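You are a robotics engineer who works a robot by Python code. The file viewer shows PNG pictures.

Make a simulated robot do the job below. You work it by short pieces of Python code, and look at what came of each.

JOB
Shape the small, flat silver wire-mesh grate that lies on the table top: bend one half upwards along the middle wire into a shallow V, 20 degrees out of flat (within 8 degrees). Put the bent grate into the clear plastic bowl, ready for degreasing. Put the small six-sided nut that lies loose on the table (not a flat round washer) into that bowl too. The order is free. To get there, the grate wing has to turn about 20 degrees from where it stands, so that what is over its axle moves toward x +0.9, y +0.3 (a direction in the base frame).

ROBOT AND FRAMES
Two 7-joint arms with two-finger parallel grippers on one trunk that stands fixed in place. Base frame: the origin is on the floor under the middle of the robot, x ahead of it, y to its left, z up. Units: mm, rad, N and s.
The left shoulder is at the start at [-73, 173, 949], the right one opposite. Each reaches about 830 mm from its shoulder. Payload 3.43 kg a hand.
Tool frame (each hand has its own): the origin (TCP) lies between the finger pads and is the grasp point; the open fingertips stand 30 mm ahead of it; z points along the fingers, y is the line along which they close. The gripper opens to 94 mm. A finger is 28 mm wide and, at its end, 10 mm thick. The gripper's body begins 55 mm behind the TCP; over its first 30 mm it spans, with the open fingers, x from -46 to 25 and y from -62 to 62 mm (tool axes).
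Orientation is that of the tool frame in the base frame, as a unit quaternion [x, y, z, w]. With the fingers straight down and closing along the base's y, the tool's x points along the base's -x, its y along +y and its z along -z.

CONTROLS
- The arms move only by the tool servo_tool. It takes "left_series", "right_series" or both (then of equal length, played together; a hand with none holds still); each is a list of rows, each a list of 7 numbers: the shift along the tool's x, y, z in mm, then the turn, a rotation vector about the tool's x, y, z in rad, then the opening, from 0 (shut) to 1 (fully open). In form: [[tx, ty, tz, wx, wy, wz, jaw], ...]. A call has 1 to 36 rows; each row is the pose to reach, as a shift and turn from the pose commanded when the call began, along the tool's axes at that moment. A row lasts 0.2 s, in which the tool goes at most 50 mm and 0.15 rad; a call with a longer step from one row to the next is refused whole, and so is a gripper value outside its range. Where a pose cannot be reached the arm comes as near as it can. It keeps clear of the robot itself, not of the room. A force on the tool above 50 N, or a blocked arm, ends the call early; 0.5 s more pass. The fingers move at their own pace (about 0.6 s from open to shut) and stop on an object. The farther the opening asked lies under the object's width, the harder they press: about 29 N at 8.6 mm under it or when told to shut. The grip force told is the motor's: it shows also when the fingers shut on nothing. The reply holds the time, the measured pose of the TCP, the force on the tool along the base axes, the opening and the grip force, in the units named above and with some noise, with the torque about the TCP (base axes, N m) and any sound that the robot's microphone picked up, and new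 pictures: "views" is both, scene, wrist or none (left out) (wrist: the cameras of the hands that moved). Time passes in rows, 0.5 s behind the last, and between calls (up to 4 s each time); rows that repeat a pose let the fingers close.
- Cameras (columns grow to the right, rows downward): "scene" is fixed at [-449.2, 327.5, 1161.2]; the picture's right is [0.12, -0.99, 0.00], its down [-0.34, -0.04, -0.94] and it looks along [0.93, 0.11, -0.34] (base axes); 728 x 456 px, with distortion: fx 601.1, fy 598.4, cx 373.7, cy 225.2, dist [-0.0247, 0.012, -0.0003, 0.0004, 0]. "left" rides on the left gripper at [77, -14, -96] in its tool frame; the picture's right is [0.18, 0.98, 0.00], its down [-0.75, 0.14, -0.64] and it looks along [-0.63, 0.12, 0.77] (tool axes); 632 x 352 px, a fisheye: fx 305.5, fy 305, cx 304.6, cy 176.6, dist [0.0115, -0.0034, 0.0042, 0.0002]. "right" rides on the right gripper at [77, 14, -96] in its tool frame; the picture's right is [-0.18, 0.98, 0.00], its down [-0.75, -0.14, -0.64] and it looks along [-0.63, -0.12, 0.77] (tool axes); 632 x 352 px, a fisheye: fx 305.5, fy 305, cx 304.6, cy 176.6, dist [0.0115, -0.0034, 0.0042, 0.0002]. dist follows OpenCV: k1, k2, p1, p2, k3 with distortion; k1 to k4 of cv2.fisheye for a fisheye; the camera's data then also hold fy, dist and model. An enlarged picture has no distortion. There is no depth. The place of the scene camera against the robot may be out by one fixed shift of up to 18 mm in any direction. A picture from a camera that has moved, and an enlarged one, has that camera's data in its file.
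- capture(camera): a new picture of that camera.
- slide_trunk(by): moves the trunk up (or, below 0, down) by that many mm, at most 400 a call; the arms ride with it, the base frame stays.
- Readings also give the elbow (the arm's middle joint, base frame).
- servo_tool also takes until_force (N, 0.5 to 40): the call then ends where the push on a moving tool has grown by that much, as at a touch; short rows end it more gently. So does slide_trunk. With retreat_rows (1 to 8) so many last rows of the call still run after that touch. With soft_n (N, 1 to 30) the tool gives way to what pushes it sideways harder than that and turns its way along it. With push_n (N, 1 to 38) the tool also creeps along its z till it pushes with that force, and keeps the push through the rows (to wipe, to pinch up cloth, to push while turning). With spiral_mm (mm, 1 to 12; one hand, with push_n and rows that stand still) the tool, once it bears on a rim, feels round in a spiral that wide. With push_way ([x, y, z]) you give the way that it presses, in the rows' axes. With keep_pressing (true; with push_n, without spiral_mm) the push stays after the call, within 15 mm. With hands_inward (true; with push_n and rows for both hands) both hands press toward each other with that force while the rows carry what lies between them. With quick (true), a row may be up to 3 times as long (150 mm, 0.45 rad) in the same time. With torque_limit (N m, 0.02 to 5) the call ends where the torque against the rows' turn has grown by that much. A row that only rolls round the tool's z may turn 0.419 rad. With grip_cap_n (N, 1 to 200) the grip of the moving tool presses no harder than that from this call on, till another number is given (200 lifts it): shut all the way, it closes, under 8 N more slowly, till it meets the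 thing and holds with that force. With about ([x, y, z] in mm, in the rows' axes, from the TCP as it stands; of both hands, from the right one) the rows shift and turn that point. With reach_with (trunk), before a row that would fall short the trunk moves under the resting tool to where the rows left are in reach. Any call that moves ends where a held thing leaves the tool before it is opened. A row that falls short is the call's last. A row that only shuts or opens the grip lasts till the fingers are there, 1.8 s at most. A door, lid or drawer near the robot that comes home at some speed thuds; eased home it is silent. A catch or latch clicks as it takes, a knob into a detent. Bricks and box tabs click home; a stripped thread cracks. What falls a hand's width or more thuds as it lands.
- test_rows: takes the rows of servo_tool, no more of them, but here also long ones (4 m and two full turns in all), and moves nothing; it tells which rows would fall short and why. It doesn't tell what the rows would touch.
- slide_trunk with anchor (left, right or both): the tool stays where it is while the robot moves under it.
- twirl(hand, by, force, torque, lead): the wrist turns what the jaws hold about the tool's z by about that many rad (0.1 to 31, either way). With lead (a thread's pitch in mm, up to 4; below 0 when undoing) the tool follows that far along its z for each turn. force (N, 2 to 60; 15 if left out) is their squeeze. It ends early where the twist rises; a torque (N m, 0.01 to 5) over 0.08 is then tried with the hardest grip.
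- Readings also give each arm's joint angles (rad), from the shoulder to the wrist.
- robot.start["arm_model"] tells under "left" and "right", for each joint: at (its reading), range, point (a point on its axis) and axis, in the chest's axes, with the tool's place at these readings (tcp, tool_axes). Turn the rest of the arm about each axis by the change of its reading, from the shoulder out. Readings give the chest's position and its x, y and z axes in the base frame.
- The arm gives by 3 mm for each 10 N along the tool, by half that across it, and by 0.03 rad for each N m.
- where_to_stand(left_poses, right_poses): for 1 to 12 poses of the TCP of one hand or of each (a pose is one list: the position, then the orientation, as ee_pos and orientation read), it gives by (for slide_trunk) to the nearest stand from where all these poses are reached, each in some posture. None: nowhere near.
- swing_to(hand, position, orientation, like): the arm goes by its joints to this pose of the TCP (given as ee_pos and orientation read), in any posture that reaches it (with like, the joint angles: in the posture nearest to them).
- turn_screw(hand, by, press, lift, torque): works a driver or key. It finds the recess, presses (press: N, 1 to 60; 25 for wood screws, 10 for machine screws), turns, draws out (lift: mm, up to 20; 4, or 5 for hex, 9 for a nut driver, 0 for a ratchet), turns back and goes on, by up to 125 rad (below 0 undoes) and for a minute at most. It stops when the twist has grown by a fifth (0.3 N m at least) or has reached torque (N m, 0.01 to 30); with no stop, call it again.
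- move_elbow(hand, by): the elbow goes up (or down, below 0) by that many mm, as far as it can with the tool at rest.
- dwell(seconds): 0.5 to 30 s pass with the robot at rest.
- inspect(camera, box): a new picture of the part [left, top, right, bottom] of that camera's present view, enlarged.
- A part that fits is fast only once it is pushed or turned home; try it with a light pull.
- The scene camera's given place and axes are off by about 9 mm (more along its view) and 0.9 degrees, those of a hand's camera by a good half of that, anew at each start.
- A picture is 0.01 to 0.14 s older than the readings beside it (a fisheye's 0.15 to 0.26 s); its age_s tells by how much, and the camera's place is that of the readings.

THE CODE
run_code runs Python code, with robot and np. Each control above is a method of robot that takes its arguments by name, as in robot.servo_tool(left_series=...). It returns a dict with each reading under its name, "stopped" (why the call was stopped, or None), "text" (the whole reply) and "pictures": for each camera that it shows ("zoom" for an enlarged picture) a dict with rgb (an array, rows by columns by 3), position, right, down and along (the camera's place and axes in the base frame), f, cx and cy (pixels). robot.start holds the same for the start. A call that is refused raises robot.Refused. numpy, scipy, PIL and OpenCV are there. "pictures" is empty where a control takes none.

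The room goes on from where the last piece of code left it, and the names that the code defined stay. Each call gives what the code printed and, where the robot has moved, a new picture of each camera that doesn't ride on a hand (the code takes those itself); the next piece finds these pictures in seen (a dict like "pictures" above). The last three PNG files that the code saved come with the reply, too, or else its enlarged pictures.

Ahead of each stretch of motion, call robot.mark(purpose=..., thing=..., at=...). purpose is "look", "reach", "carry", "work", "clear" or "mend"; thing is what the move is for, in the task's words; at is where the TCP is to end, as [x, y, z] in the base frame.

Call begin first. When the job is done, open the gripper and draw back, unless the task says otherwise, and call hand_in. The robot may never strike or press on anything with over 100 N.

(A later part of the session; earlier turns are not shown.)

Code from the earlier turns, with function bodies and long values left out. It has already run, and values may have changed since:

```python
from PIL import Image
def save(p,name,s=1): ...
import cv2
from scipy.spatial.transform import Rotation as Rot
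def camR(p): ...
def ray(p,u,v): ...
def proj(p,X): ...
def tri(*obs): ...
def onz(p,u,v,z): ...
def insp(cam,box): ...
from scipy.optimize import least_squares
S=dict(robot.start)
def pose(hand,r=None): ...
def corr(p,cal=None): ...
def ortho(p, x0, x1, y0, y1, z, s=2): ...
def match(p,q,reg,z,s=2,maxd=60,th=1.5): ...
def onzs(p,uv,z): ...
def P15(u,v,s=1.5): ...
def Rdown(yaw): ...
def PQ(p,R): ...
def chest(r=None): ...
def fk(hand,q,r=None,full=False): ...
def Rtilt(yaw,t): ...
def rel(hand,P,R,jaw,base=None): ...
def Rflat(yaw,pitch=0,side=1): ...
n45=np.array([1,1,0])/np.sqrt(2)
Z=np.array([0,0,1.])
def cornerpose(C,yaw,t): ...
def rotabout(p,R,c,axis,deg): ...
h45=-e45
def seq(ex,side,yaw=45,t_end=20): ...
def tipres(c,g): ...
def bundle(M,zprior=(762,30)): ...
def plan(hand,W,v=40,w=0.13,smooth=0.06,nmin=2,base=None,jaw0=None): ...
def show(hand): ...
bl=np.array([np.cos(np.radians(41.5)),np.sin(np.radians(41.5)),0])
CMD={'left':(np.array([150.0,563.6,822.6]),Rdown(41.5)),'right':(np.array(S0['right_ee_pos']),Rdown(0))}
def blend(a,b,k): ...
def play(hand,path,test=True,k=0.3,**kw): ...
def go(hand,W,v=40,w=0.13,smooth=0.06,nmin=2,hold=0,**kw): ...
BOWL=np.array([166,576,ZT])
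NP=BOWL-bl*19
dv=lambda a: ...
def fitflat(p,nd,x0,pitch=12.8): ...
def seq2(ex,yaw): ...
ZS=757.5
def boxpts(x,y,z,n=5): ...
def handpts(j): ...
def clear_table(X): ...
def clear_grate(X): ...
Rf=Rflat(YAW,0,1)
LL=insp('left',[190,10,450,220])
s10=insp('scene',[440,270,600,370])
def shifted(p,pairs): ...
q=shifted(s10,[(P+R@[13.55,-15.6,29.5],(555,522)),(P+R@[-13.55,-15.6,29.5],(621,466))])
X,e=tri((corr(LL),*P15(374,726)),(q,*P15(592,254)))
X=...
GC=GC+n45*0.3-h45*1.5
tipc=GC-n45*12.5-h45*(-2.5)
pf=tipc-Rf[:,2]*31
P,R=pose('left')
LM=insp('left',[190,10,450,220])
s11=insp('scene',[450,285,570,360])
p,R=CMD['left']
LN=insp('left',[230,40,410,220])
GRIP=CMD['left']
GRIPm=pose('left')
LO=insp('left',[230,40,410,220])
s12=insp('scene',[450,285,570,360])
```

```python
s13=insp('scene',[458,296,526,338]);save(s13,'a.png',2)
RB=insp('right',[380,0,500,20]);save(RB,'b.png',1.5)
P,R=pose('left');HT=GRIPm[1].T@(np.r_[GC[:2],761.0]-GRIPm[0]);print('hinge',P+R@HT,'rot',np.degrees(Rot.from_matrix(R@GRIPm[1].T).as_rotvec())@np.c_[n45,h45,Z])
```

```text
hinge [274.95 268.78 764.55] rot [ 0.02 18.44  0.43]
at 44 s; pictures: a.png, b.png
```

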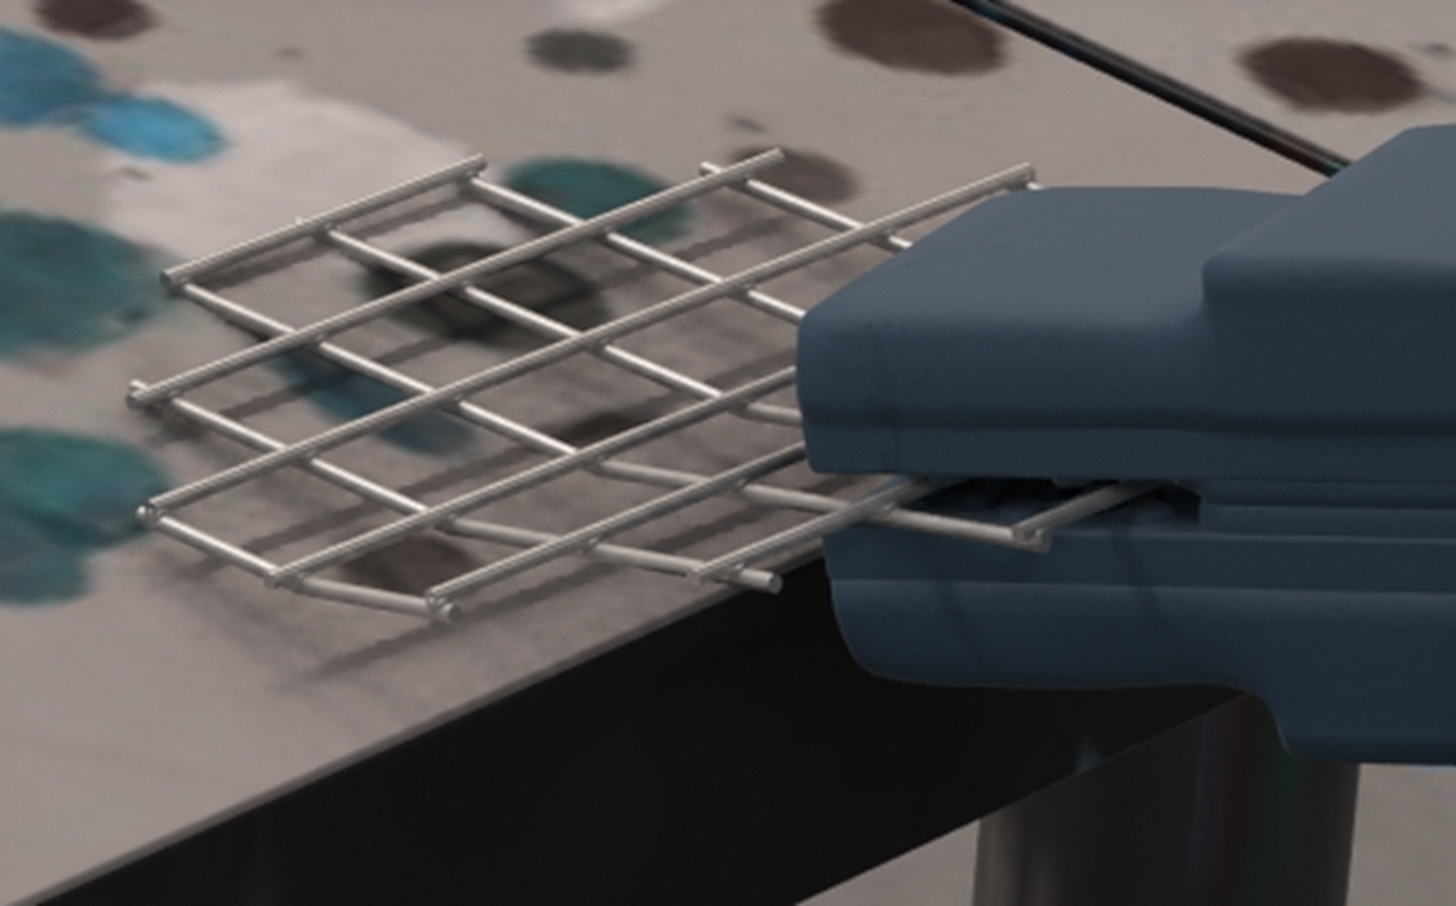

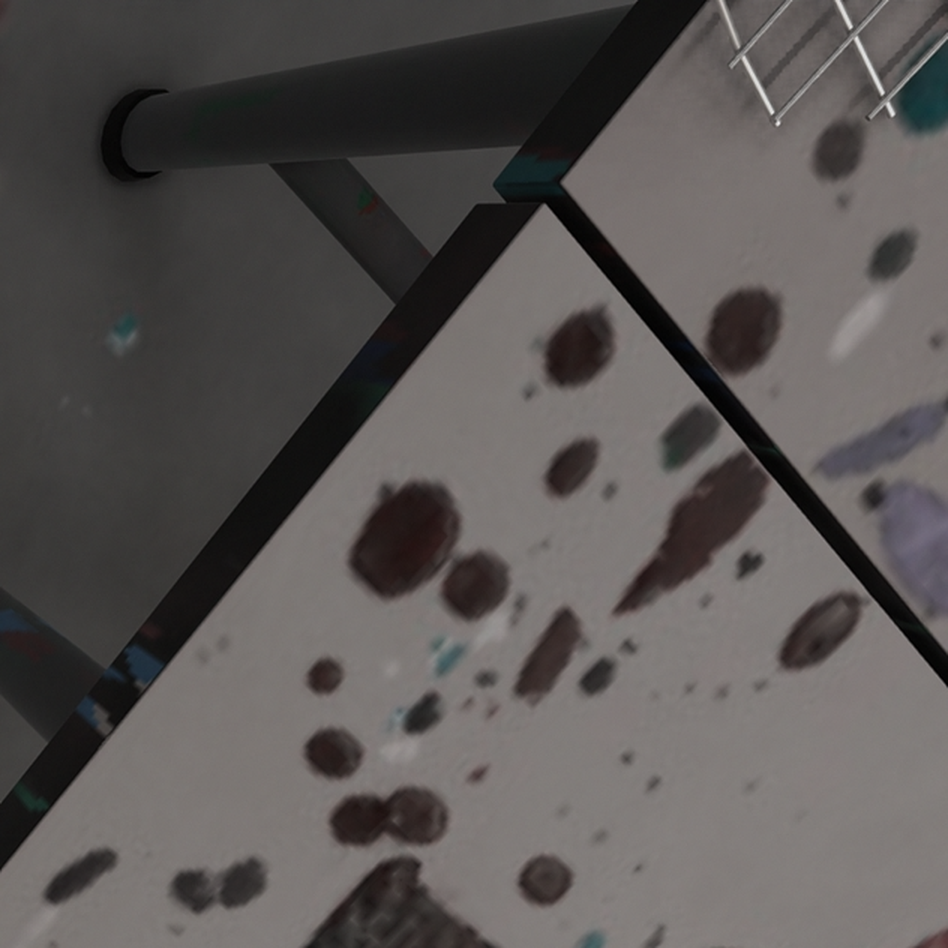

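```python
PITCH=12.7
def gpt(x,u,v,w):
    a=np.radians(x[6]) if u<0 else 0
    l=np.array([u*np.cos(a)+w*np.sin(a),v,-u*np.sin(a)+w*np.cos(a)])
    return x[:3]+Rot.from_euler('ZYX',x[3:6],degrees=True).as_matrix()@l
def gseg(x,kind,k):
    L=np.sqrt(40.5**2-(k*PITCH)**2)
    if kind=='t': return gpt(x,k*PITCH,-L,1.1),gpt(x,k*PITCH,L,1.1)
    return gpt(x,0,k*PITCH,0),gpt(x,L if kind=='b' else -L,k*PITCH,0)
def fitbent(obs,x0):
    def res(x):
        out=[]
        for q,s,pts in obs:
            for (kind,k),l in pts.items():
                a,b=proj(q,np.array(gseg(x,kind,k)));d=(b-a)/np.linalg.norm(b-a)
                for uv in l: e=np.array(P15(*uv,s))-a;out.append(e[0]*d[1]-e[1]*d[0])
        return np.r_[out,(x[:3]-x0[:3])/30]
    s=least_squares(res,x0);sd=np.sqrt(np.diag(np.linalg.inv(s.jac.T@s.jac))*np.mean(s.fun**2))
    print('fit',s.x,'sd',sd,'rms',np.sqrt(np.mean(s.fun**2)));return s.x
def overlay(q,x,name,s=2):
    im=np.array(Image.fromarray(q['rgb']).resize((int(q['rgb'].shape[1]*s),int(q['rgb'].shape[0]*s)),Image.LANCZOS))
    for kind in 'tbw':
        for k in range(-3,4):
            a,b=(proj(q,np.array(gseg(x,kind,k)))+0.5)*s-0.5;cv2.line(im,tuple((a*16).astype(int).tolist()),tuple((b*16).astype(int).tolist()),(255,0,0),1,cv2.LINE_AA,4)
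    save(im,name)
pts={('b',3):[(215,549)],('w',3):[(365,598)],('b',2):[(228,426),(368,493)],('w',2):[(495,535),(645,560),(755,579)],('b',1):[(240,313),(375,374),(520,437)],('w',1):[(650,478),(800,501),(960,528)],('b',0):[(385,258),(520,316),(662,374)],('w',0):[(778,415)],('b',-1):[(527,203),(660,259),(778,307)],('b',-2):[(805,205)],
('t',3):[(240,250),(400,192)],('t',2):[(230,359),(520,251),(660,199)],('t',1):[(230,480),(520,365),(810,251),(960,194)],('t',0):[(360,545),(660,423)],('t',-1):[(500,573),(780,459)],('t',-2):[(780,542)],('t',-3):[(1080,511)]}
xb=fitbent([(corr(s13),2,pts)],np.r_[273,268,762,45,5,0,13]);overlay(corr(s13),xb,'a.png')
```

```text
fit [266.42 271.39 764.69  41.59   6.26  -0.93  11.32] sd [2.47 0.2  1.32 0.13 0.14 0.1  0.2 ] rms 0.8009022681912145
at 44 s; pictures: a.png
```

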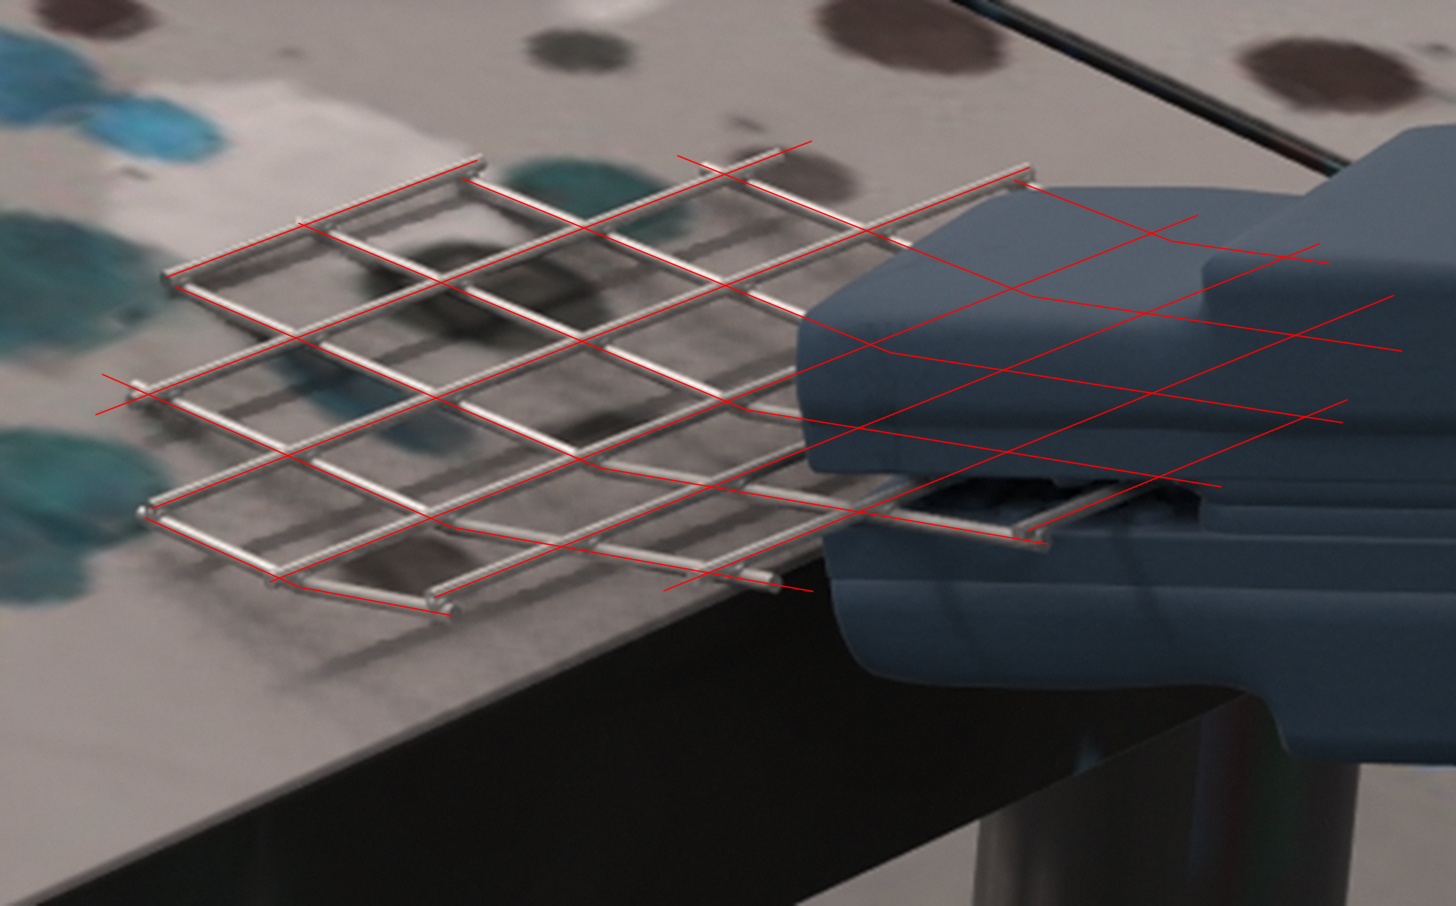

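```python
p,R=CMD['left'];Hc=p+R@HT
def bendpose(s,a=6.5,dz=3.7):
    q,Q=rotabout(p,R,Hc,h45,a*s);return q-Z*dz*s,Q,0
play('left',[bendpose(s) for s in (0.1,0.28,0.48,0.68,0.87,1,1,1)],until_force=20,k=0)
P,R_=pose('left');print('hinge',P+R_@HT,'rot',np.degrees(Rot.from_matrix(R_@GRIPm[1].T).as_rotvec())@np.c_[n45,h45,Z])
s14=insp('scene',[458,296,526,338]);save(s14,'a.png',2)
LP=insp('left',[230,20,390,180]);LP['pose']=pose('left');save(LP,'b.png',1.5)
```

```text
t 46.2 stopped None pos [248.2 238.3 779.2] z [ 0.46  0.79 -0.4 ] y [0.3  0.29 0.91] F [-0.1, 0.3, 11.4] M [0.8, -0.43, 0.02] w 2.2 28.8 q [-0.785, 0.791, -0.506, 2.506, -1.752, 1.21, 1.566] elbow [157.5, 86.9, 1161.0] chest [-101.4, -0.5, 955.2]
hinge [273.14 268.3  761.16] rot [ 0.63 24.81  0.43]
at 46 s; pictures: scene, a.png, b.png
```

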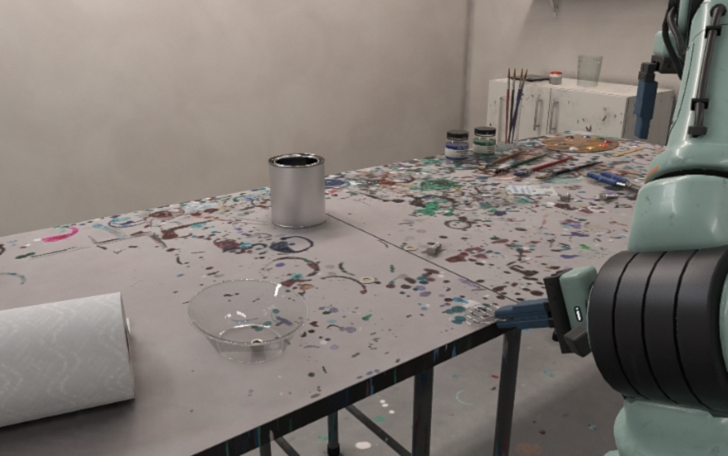

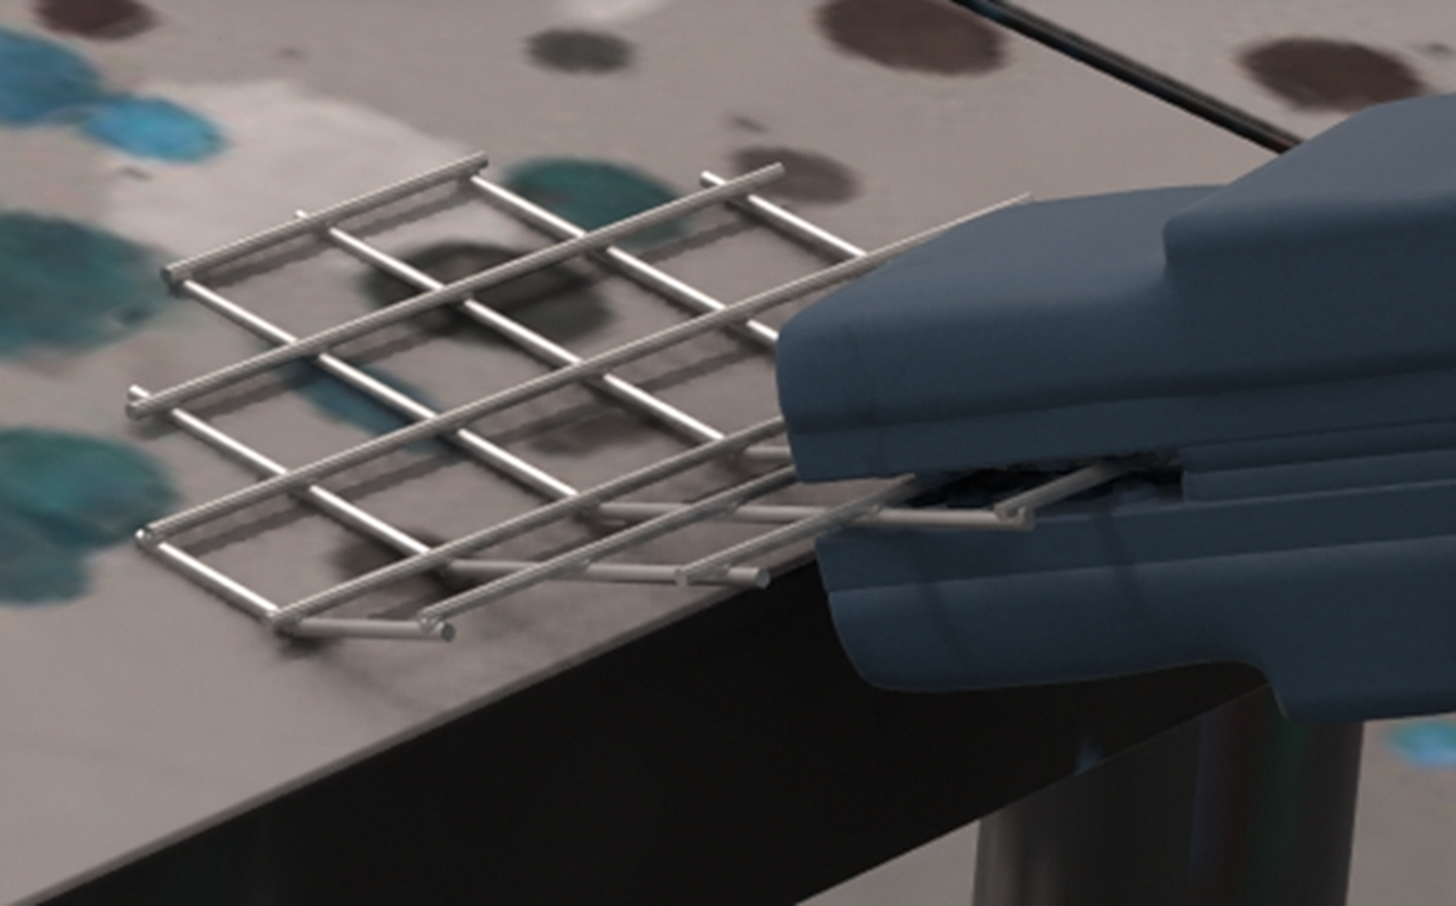

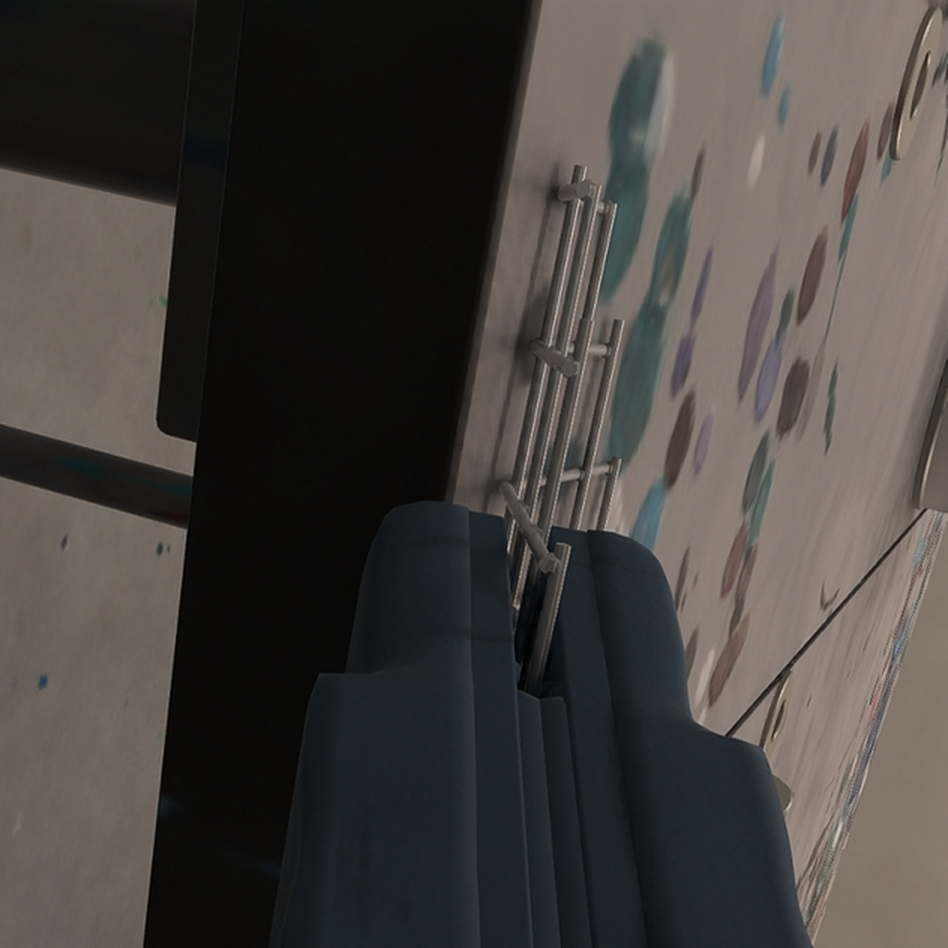

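```python
pts={('b',3):[(215,579)],('w',3):[(365,627)],('b',2):[(228,441),(368,522)],('w',2):[(495,569),(645,573),(745,576)],('b',1):[(240,315),(375,388),(520,467)],('w',1):[(630,511),(780,514),(960,518)],('b',0):[(385,261),(520,332),(662,409)],('w',0):[(770,454)],('b',-1):[(527,206),(660,277),(765,332)],('b',-2):[(805,227)],
('t',3):[(240,247),(400,189)],('t',2):[(230,373),(520,264),(660,212)],('t',1):[(230,503),(520,388),(810,274)],('t',0):[(360,585),(660,464)],('t',-1):[(500,589),(750,483)],('t',-2):[(780,535)],('t',-3):[(1060,491)]}
xb=fitbent([(corr(s14),2,pts)],np.r_[273,268,760,45,1,0,22])
robot.mark(purpose='carry',thing='bent grate into the clear plastic bowl',at=[float(x) for x in BOWL+[-20,-25,55]])
p,R=CMD['left']
play('left',[(p+Z*3,R,0),(p+Z*9,R,0),(p+Z*17+n45*3,R,0),(p+Z*25+[5,14,0],R,0),(p+Z*30+[7,24,0],R,0)])
s15=insp('scene',[440,272,516,320]);save(s15,'a.png',2)
LQ=insp('left',[230,20,390,180]);LQ['pose']=pose('left');save(LQ,'b.png',1.5)
```

```text
fit [275.67 270.61 756.86  41.54   1.39  -0.93  21.95] sd [2.85 0.22 1.53 0.15 0.16 0.13 0.22] rms 0.8526760026474852
t 47.7 stopped None pos [255.4 263.  805.7] z [ 0.45  0.78 -0.44] y [0.32 0.32 0.89] F [-0.6, -0.4, 0.1] M [-0.02, 0.0, -0.01] w 2.1 28.6 q [-0.775, 0.627, -0.571, 2.543, -1.824, 1.185, 1.454] elbow [137.2, 129.3, 1192.6] chest [-101.1, -0.2, 955.2]
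at 48 s; pictures: scene, a.png, b.png
```

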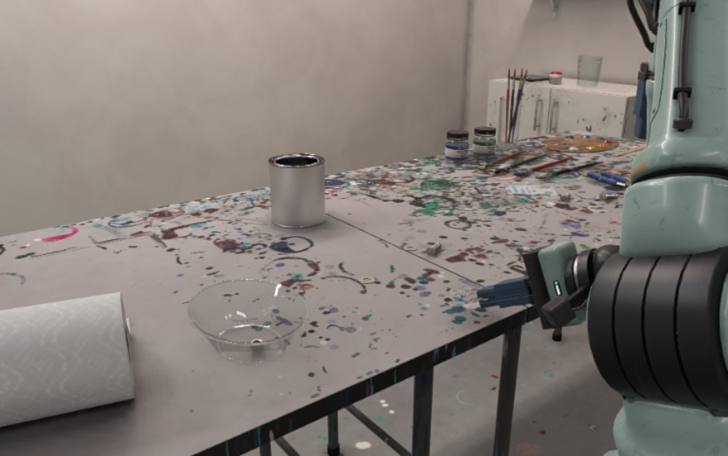

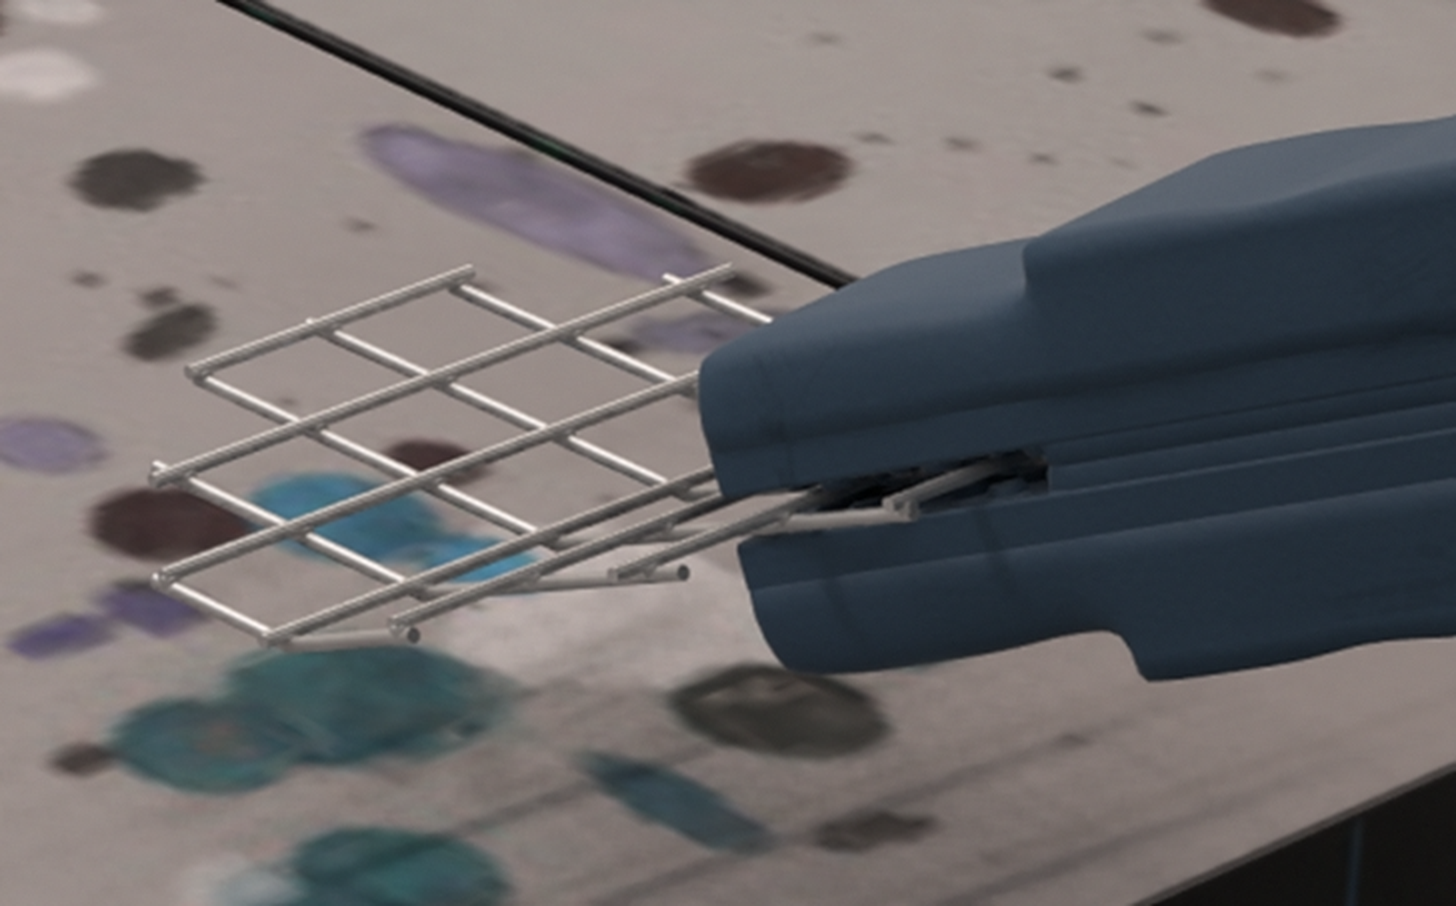

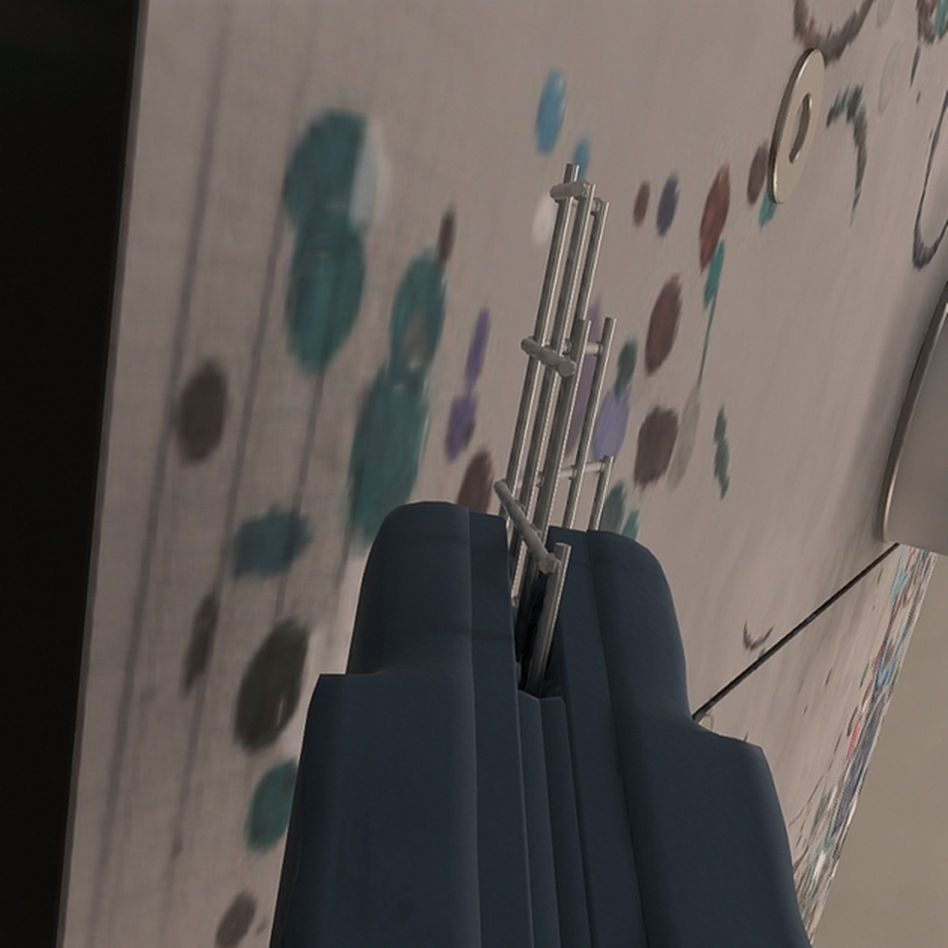

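```python
pts={('b',3):[(215,609)],('w',3):[(340,640)],('b',2):[(235,504),(355,564)],('w',2):[(575,582),(668,574)],('b',1):[(250,401),(365,456),(485,511)],('w',1):[(700,531),(840,520)],('b',0):[(380,354),(500,411),(615,464)],('b',-1):[(505,308),(620,360)],('b',-2):[(735,307)],
('t',3):[(255,350),(390,300)],('t',2):[(240,450),(500,353),(620,309)],('t',1):[(230,554),(490,453),(620,407)],('t',0):[(345,610),(610,509)],('t',-1):[(460,602),(600,549)],('t',-2):[(700,544)],('t',-3):[(940,491)]}
xb=fitbent([(corr(s15),2,pts)],np.r_[280,292,787,45,4,0,22])
P,R=pose('left');print('rot',np.degrees(Rot.from_matrix(R@GRIPm[1].T).as_rotvec())@np.c_[n45,h45,Z])
bs=np.cross(Z,bl);th=np.linspace(0,2*np.pi,180,endpoint=False)
B0=np.r_[BOWL[:2],ZS]
bp=np.vstack([B0+np.outer(np.cos(th)*(47+40*s),bl)+np.outer(np.sin(th)*(37.5+30.5*s),bs)+Z*(3+47*s) for s in np.linspace(0,1,25)]+[B0+np.outer(np.cos(th)*91,bl)+np.outer(np.sin(th)*72,bs)+Z*50])
from scipy.spatial import cKDTree
bt=cKDTree(bp);nt=cKDTree(np.vstack([np.r_[NP[:2],ZS+11]+np.c_[np.cos(th),np.sin(th),0*th]*r for r in (2,5,8)]))
Rw0=Rot.from_euler('z',45,degrees=True).as_matrix()
def placepose(t,along,h,yaw=41.5):
    Q=Rot.from_euler('z',yaw-45,degrees=True).as_matrix()@Rot.from_rotvec(h45*np.radians(t)).as_matrix()@GRIPm[1]
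    H=B0+bl*along+Z*h;return H-Q@HT,Q,H
def densehand(j):
    w=j*47
    return np.vstack([boxpts((-14,14),(w,w+10),(5,31.5),7),boxpts((-14,14),(-w-10,-w),(5,31.5),7),boxpts((-14,14),(w,w+16),(-45,7),12),boxpts((-14,14),(-w-16,-w),(-45,7),12),boxpts((-20,20),(-w-20,w+20),(-55,-44),12),boxpts((-46,25),(-62,62),(-85,-55),25),boxpts((55,105),(-40,12),(-135,-80))])
for t in (38,42,46,50):
  for al in (-2,3):
    h=3+4+40.5*np.sin(np.radians(t-22));q,Q,H=placepose(t,al,h)
    g=np.array([gpt(np.r_[H,41.5,t-22,0,22],40.5*np.cos(a),40.5*np.sin(a),-1.2) for a in th])
    print(t,al,round(h,1),'hand-bowl',bt.query(q+densehand(0.14)@Q.T)[0].min().round(1),'hand-nut',nt.query(q+densehand(0.14)@Q.T)[0].min().round(1),'grate-bowl',bt.query(g)[0].min().round(1))
q,Q,H=placepose(43,1,22)
p,R=CMD['left']
Wb=[(np.array([235,380,850.]),blend((p,R),(p,Q),0.3)[1],0),(q+Z*62+[10,-15,0],Q,0),(q+Z*15,Q,0)]
carry=plan('left',Wb,v=28,w=0.1,base=CMD['left'])
print([ (round(bt.query(a+densehand(0.02)@b.T)[0].min()),round(bt.query(a+(g-q)@Q*0@b.T+b@HT)[0].min())) for a,b,j in carry])
print(robot.test_rows(left_series=[rel('left',*x,base=CMD['left']) for x in carry+[(q,Q,0),(q-Q[:,2]*45,Q,0),(q-Q[:,2]*60+Z*70,Q,0)]])['text'])
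```

```text
fit [275.89 294.7  783.58  41.72   4.08  -1.49  22.16] sd [3.69 0.15 1.84 0.18 0.17 0.16 0.25] rms 0.7435429121052627
rot [ 0.15 26.72  0.32]
38 -2 18.2 hand-bowl 0.6 hand-nut 0.5 grate-bowl 4.3
38 3 18.2 hand-bowl 0.5 hand-nut 1.5 grate-bowl 3.3
42 -2 20.9 hand-bowl 5.6 hand-nut 4.1 grate-bowl 5.4
42 3 20.9 hand-bowl 5.7 hand-nut 4.5 grate-bowl 4.2
46 -2 23.5 hand-bowl 13.5 hand-nut 7.7 grate-bowl 6.3
46 3 23.5 hand-bowl 13.1 hand-nut 7.9 grate-bowl 5.0
50 -2 26.0 hand-bowl 21.2 hand-nut 11.5 grate-bowl 7.2
50 3 26.0 hand-bowl 18.5 hand-nut 11.6 grate-bowl 5.9
[(210, 224), (194, 207), (169, 183), (146, 158), (123, 135), (99, 111), (74, 86), (51, 61), (33, 40), (29, 29), (29, 36), (39, 50), (39, 54), (28, 52), (21, 50)]
left hand would fall short: row 2, 3, 4, 5, 6, 7, 8, 9, 10, 11, 12, 13, 14, 15, 16, 17, 18 (row 2: joint 4 at its end (1 is at the shoulder); short by 15.0 mm and 0.017 rad; another posture of the arm reaches the last pose; with reach_with the robot looks for a place from which the rows are in reach)
at 48 s; pictures: scene
```

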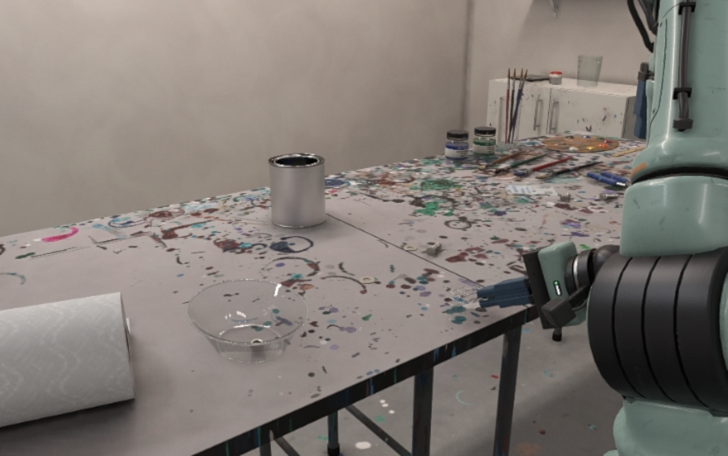

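```python
q,Q,H=placepose(46,1,23.5)
Wb=[(np.array([295,360,835.]),blend((p,R),(p,Q),0.5)[1],0),(np.array([250,470,868.]),blend((p,R),(p,Q),0.95)[1],0),(q+Z*62+[5,-5,0],Q,0),(q+Z*14,Q,0)]
carry=plan('left',Wb,v=28,w=0.1,base=CMD['left'])
g=np.array([gpt(np.r_[H,41.5,46-22,0,22],40.5*np.cos(a),40.5*np.sin(a),-1.2) for a in th]);gT=(g-q)@Q
cl=[(round(bt.query(a+densehand(0.02)@b.T)[0].min()),round(bt.query(a+gT@b.T)[0].min()),round(clear_table(a+handpts(0.02)@b.T))) for a,b,j in carry];print(cl)
t=robot.test_rows(left_series=[rel('left',*x,base=CMD['left']) for x in carry+[(q,Q,0),(q-Q[:,2]*35,Q,0),(q-Q[:,2]*35+Z*70,Q,0)]])['text'];print(t)
assert 'every' in t and np.min(cl)>=10
play('left',carry)
s16=insp('scene',[170,250,350,375]);save(s16,'a.png',1.5)
LR=insp('left',[130,0,480,300]);LR['pose']=pose('left');save(LR,'b.png',1.5)
```

```text
[(212, 186, 26), (200, 175, 30), (184, 159, 36), (168, 143, 43), (151, 126, 49), (130, 105, 55), (106, 82, 62), (83, 60, 69), (62, 41, 74), (44, 26, 78), (35, 19, 81), (32, 16, 82), (37, 17, 82), (47, 22, 77), (43, 22, 61), (30, 17, 45), (24, 13, 36)]
every row is in reach
t 51.6 stopped None pos [147.3 555.3 825.6] z [ 0.35  0.62 -0.71] y [0.54 0.48 0.69] F [0.6, 0.7, -0.5] M [0.01, 0.01, 0.0] w 2.1 29.3 q [-0.658, -0.374, -1.478, 2.386, -2.484, 0.574, 0.457] elbow [-95.9, 367.7, 1209.2] chest [-101.1, -0.3, 955.1]
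at 52 s; pictures: scene, a.png, b.png
```

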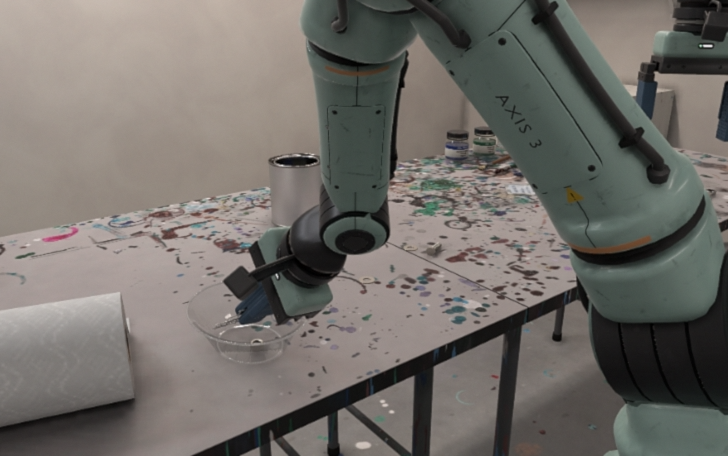

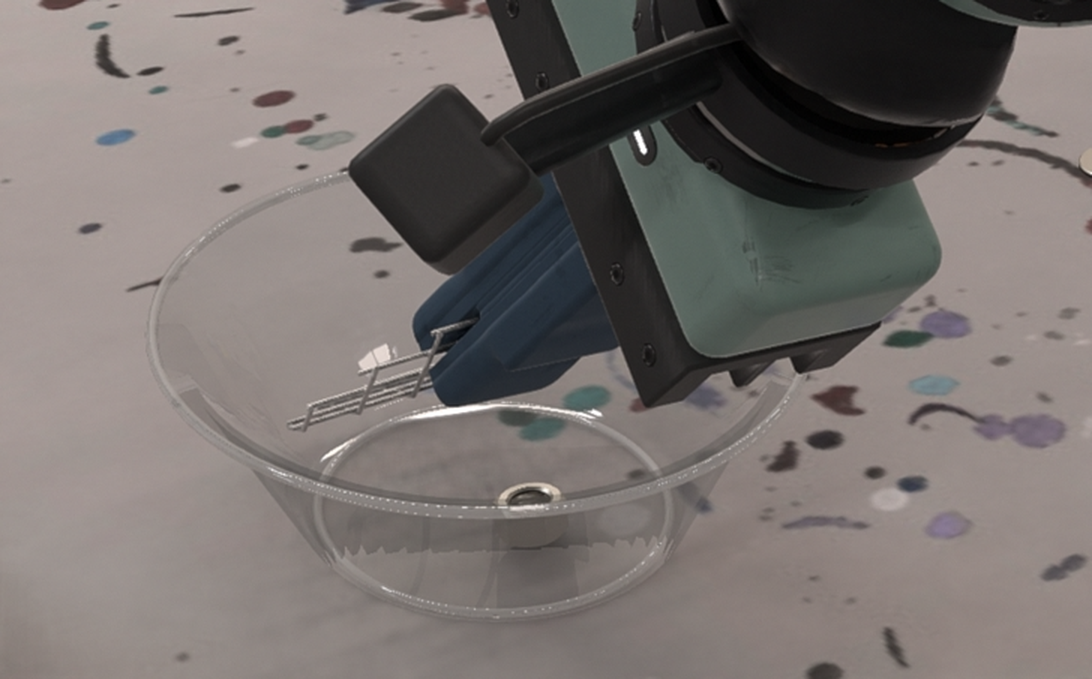

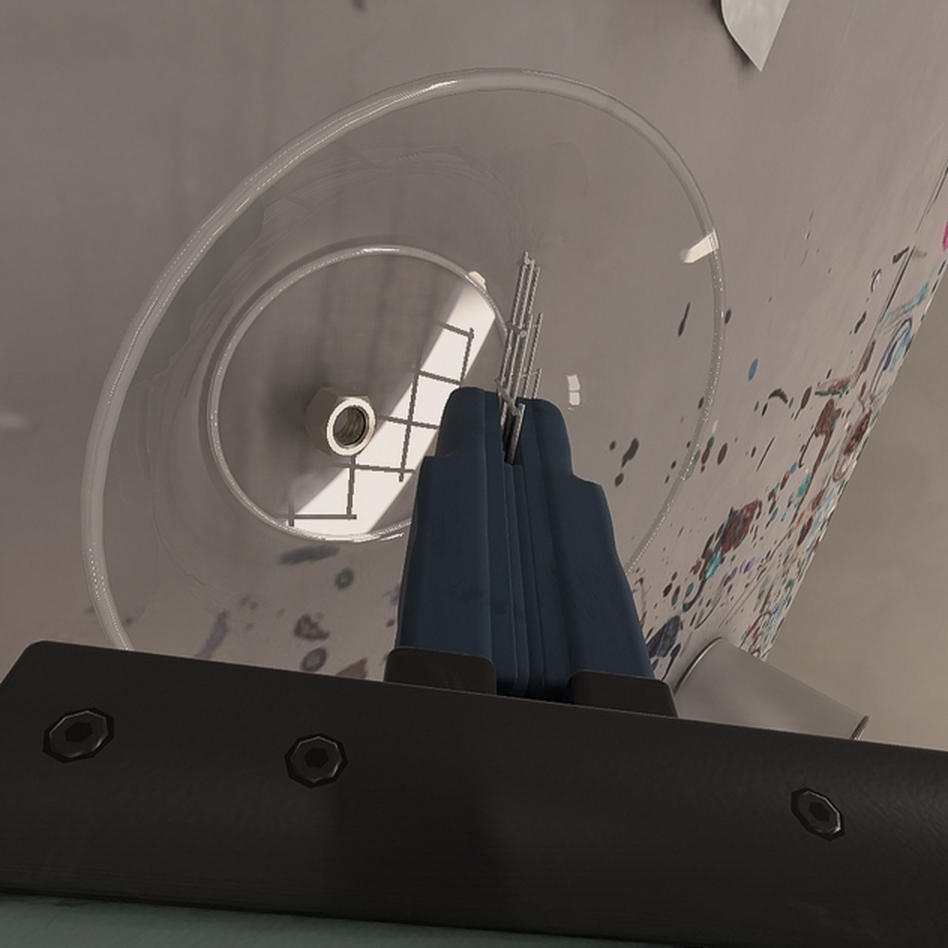

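```python
play('left',[(q+Z*h,Q,0) for h in (10,5,2,0.5,-1,-2,-3,-4,-5,-6)],until_force=1.8)
P,R=pose('left');print('hinge',(P+R@HT-B0)@np.c_[bl,bs,Z], bt.query(P+densehand(0.12)@R.T)[0].min(),nt.query(P+densehand(0.12)@R.T)[0].min())
s16=insp('scene',[170,250,350,375]);save(s16,'a.png',1.5)
LR=insp('left',[130,0,480,300]);LR['pose']=pose('left');save(LR,'b.png',1.5)
```

```text
t 53.1 stopped stopped in row 5 (left hand): the force on the tool changed by as much as was asked; the commanded pose now lies on the row's line, as far along as the tool got pos [146.1 555.2 812. ] z [ 0.36  0.61 -0.7 ] y [0.54 0.48 0.69] F [-0.6, -0.2, 1.7] M [0.04, -0.01, -0.05] w 2.1 29.4 q [-0.745, -0.417, -1.566, 2.389, -2.525, 0.614, 0.456] elbow [-100.2, 381.2, 1196.8] chest [-101.2, -0.3, 955.1]
  > stopped in row 5 (left hand): the force on the tool changed by as much as was asked; the commanded pose now lies on the row's line, as far along as the tool got
hinge [ 0.81  0.73 23.38] 14.71990722189994 8.303350338006108
at 53 s; pictures: scene, a.png, b.png
```

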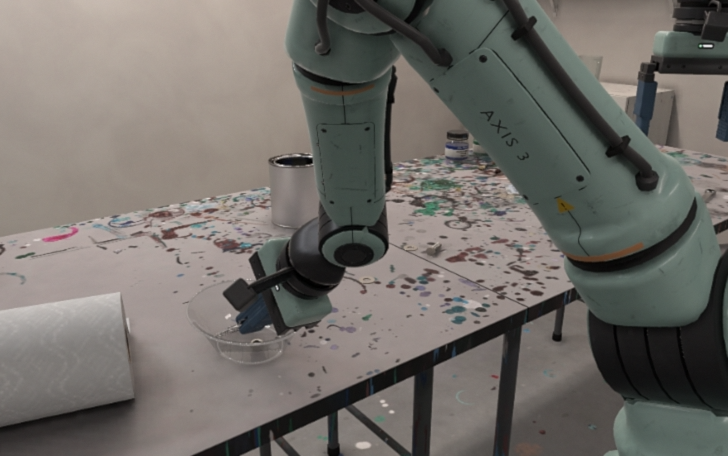

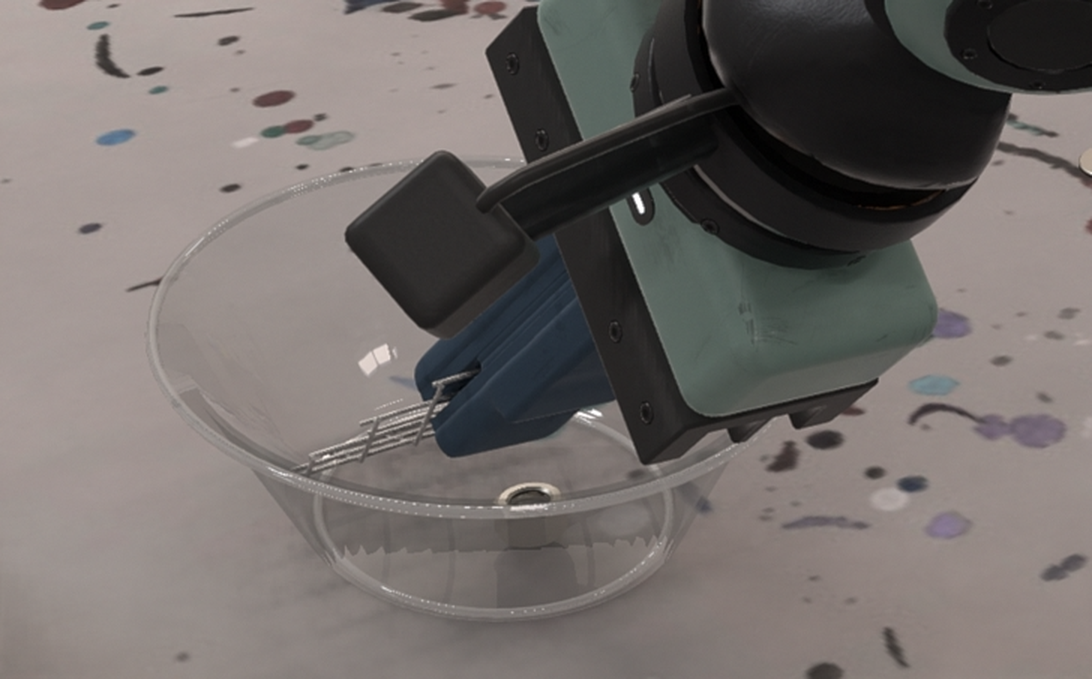

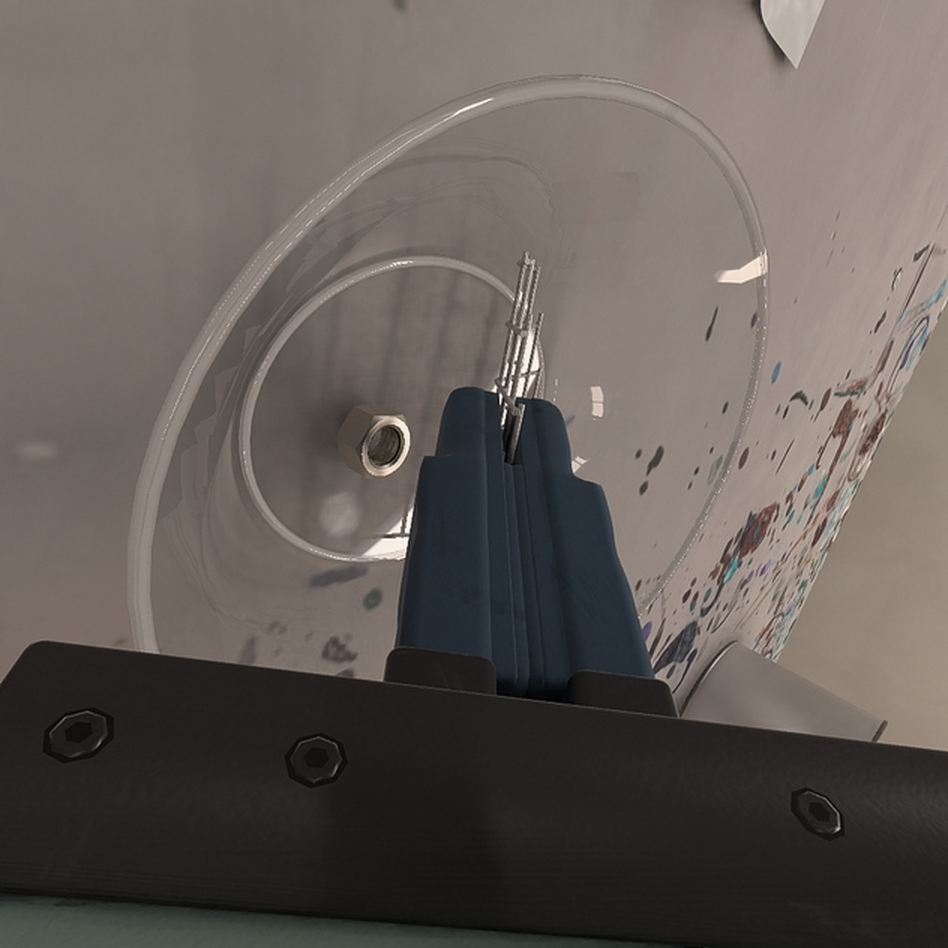

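```python
p,R=CMD['left'];tip=p+R@[0,0,31]
def outpose(back,up,a):
    q_,Q_=rotabout(p,R,tip,bs,a);return q_-bl*back+Z*up,Q_
out=[(p,R,0.14),(p,R,0.14)]+plan('left',[outpose(16,4,8)+(0.2,),outpose(34,14,20)+(0.22,)],v=5,w=0.06,base=CMD['left'],jaw0=0.14)
cl=[(round(bt.query(a+densehand(j)@b.T)[0].min()),round(nt.query(a+densehand(j)@b.T)[0].min())) for a,b,j in out];print(cl)
assert np.min(cl)>=5
robot.mark(purpose='clear',thing='bent grate',at=[float(x) for x in outpose(34,110,30)[0]])
play('left',out)
s16=insp('scene',[170,250,350,375]);save(s16,'a.png',1.5)
LS=insp('left',[130,0,480,300]);LS['pose']=pose('left');save(LS,'b.png',1.5)
```

```text
[(14, 8), (14, 8), (15, 8), (16, 9), (15, 12), (14, 16), (13, 22), (12, 27), (11, 32), (11, 35), (10, 37)]
t 56.1 stopped None pos [127.4 537.7 832.2] z [ 0.15  0.43 -0.89] y [0.68 0.61 0.41] F [-0.3, 0.1, -0.3] M [0.0, 0.03, 0.01] w 21.8 0.0 q [-0.044, -0.14, -0.942, 2.253, -1.206, 0.295, -0.698] elbow [-41.3, 311.0, 1238.4] chest [-102.0, 0.1, 954.2]
at 56 s; pictures: scene, a.png, b.png
```

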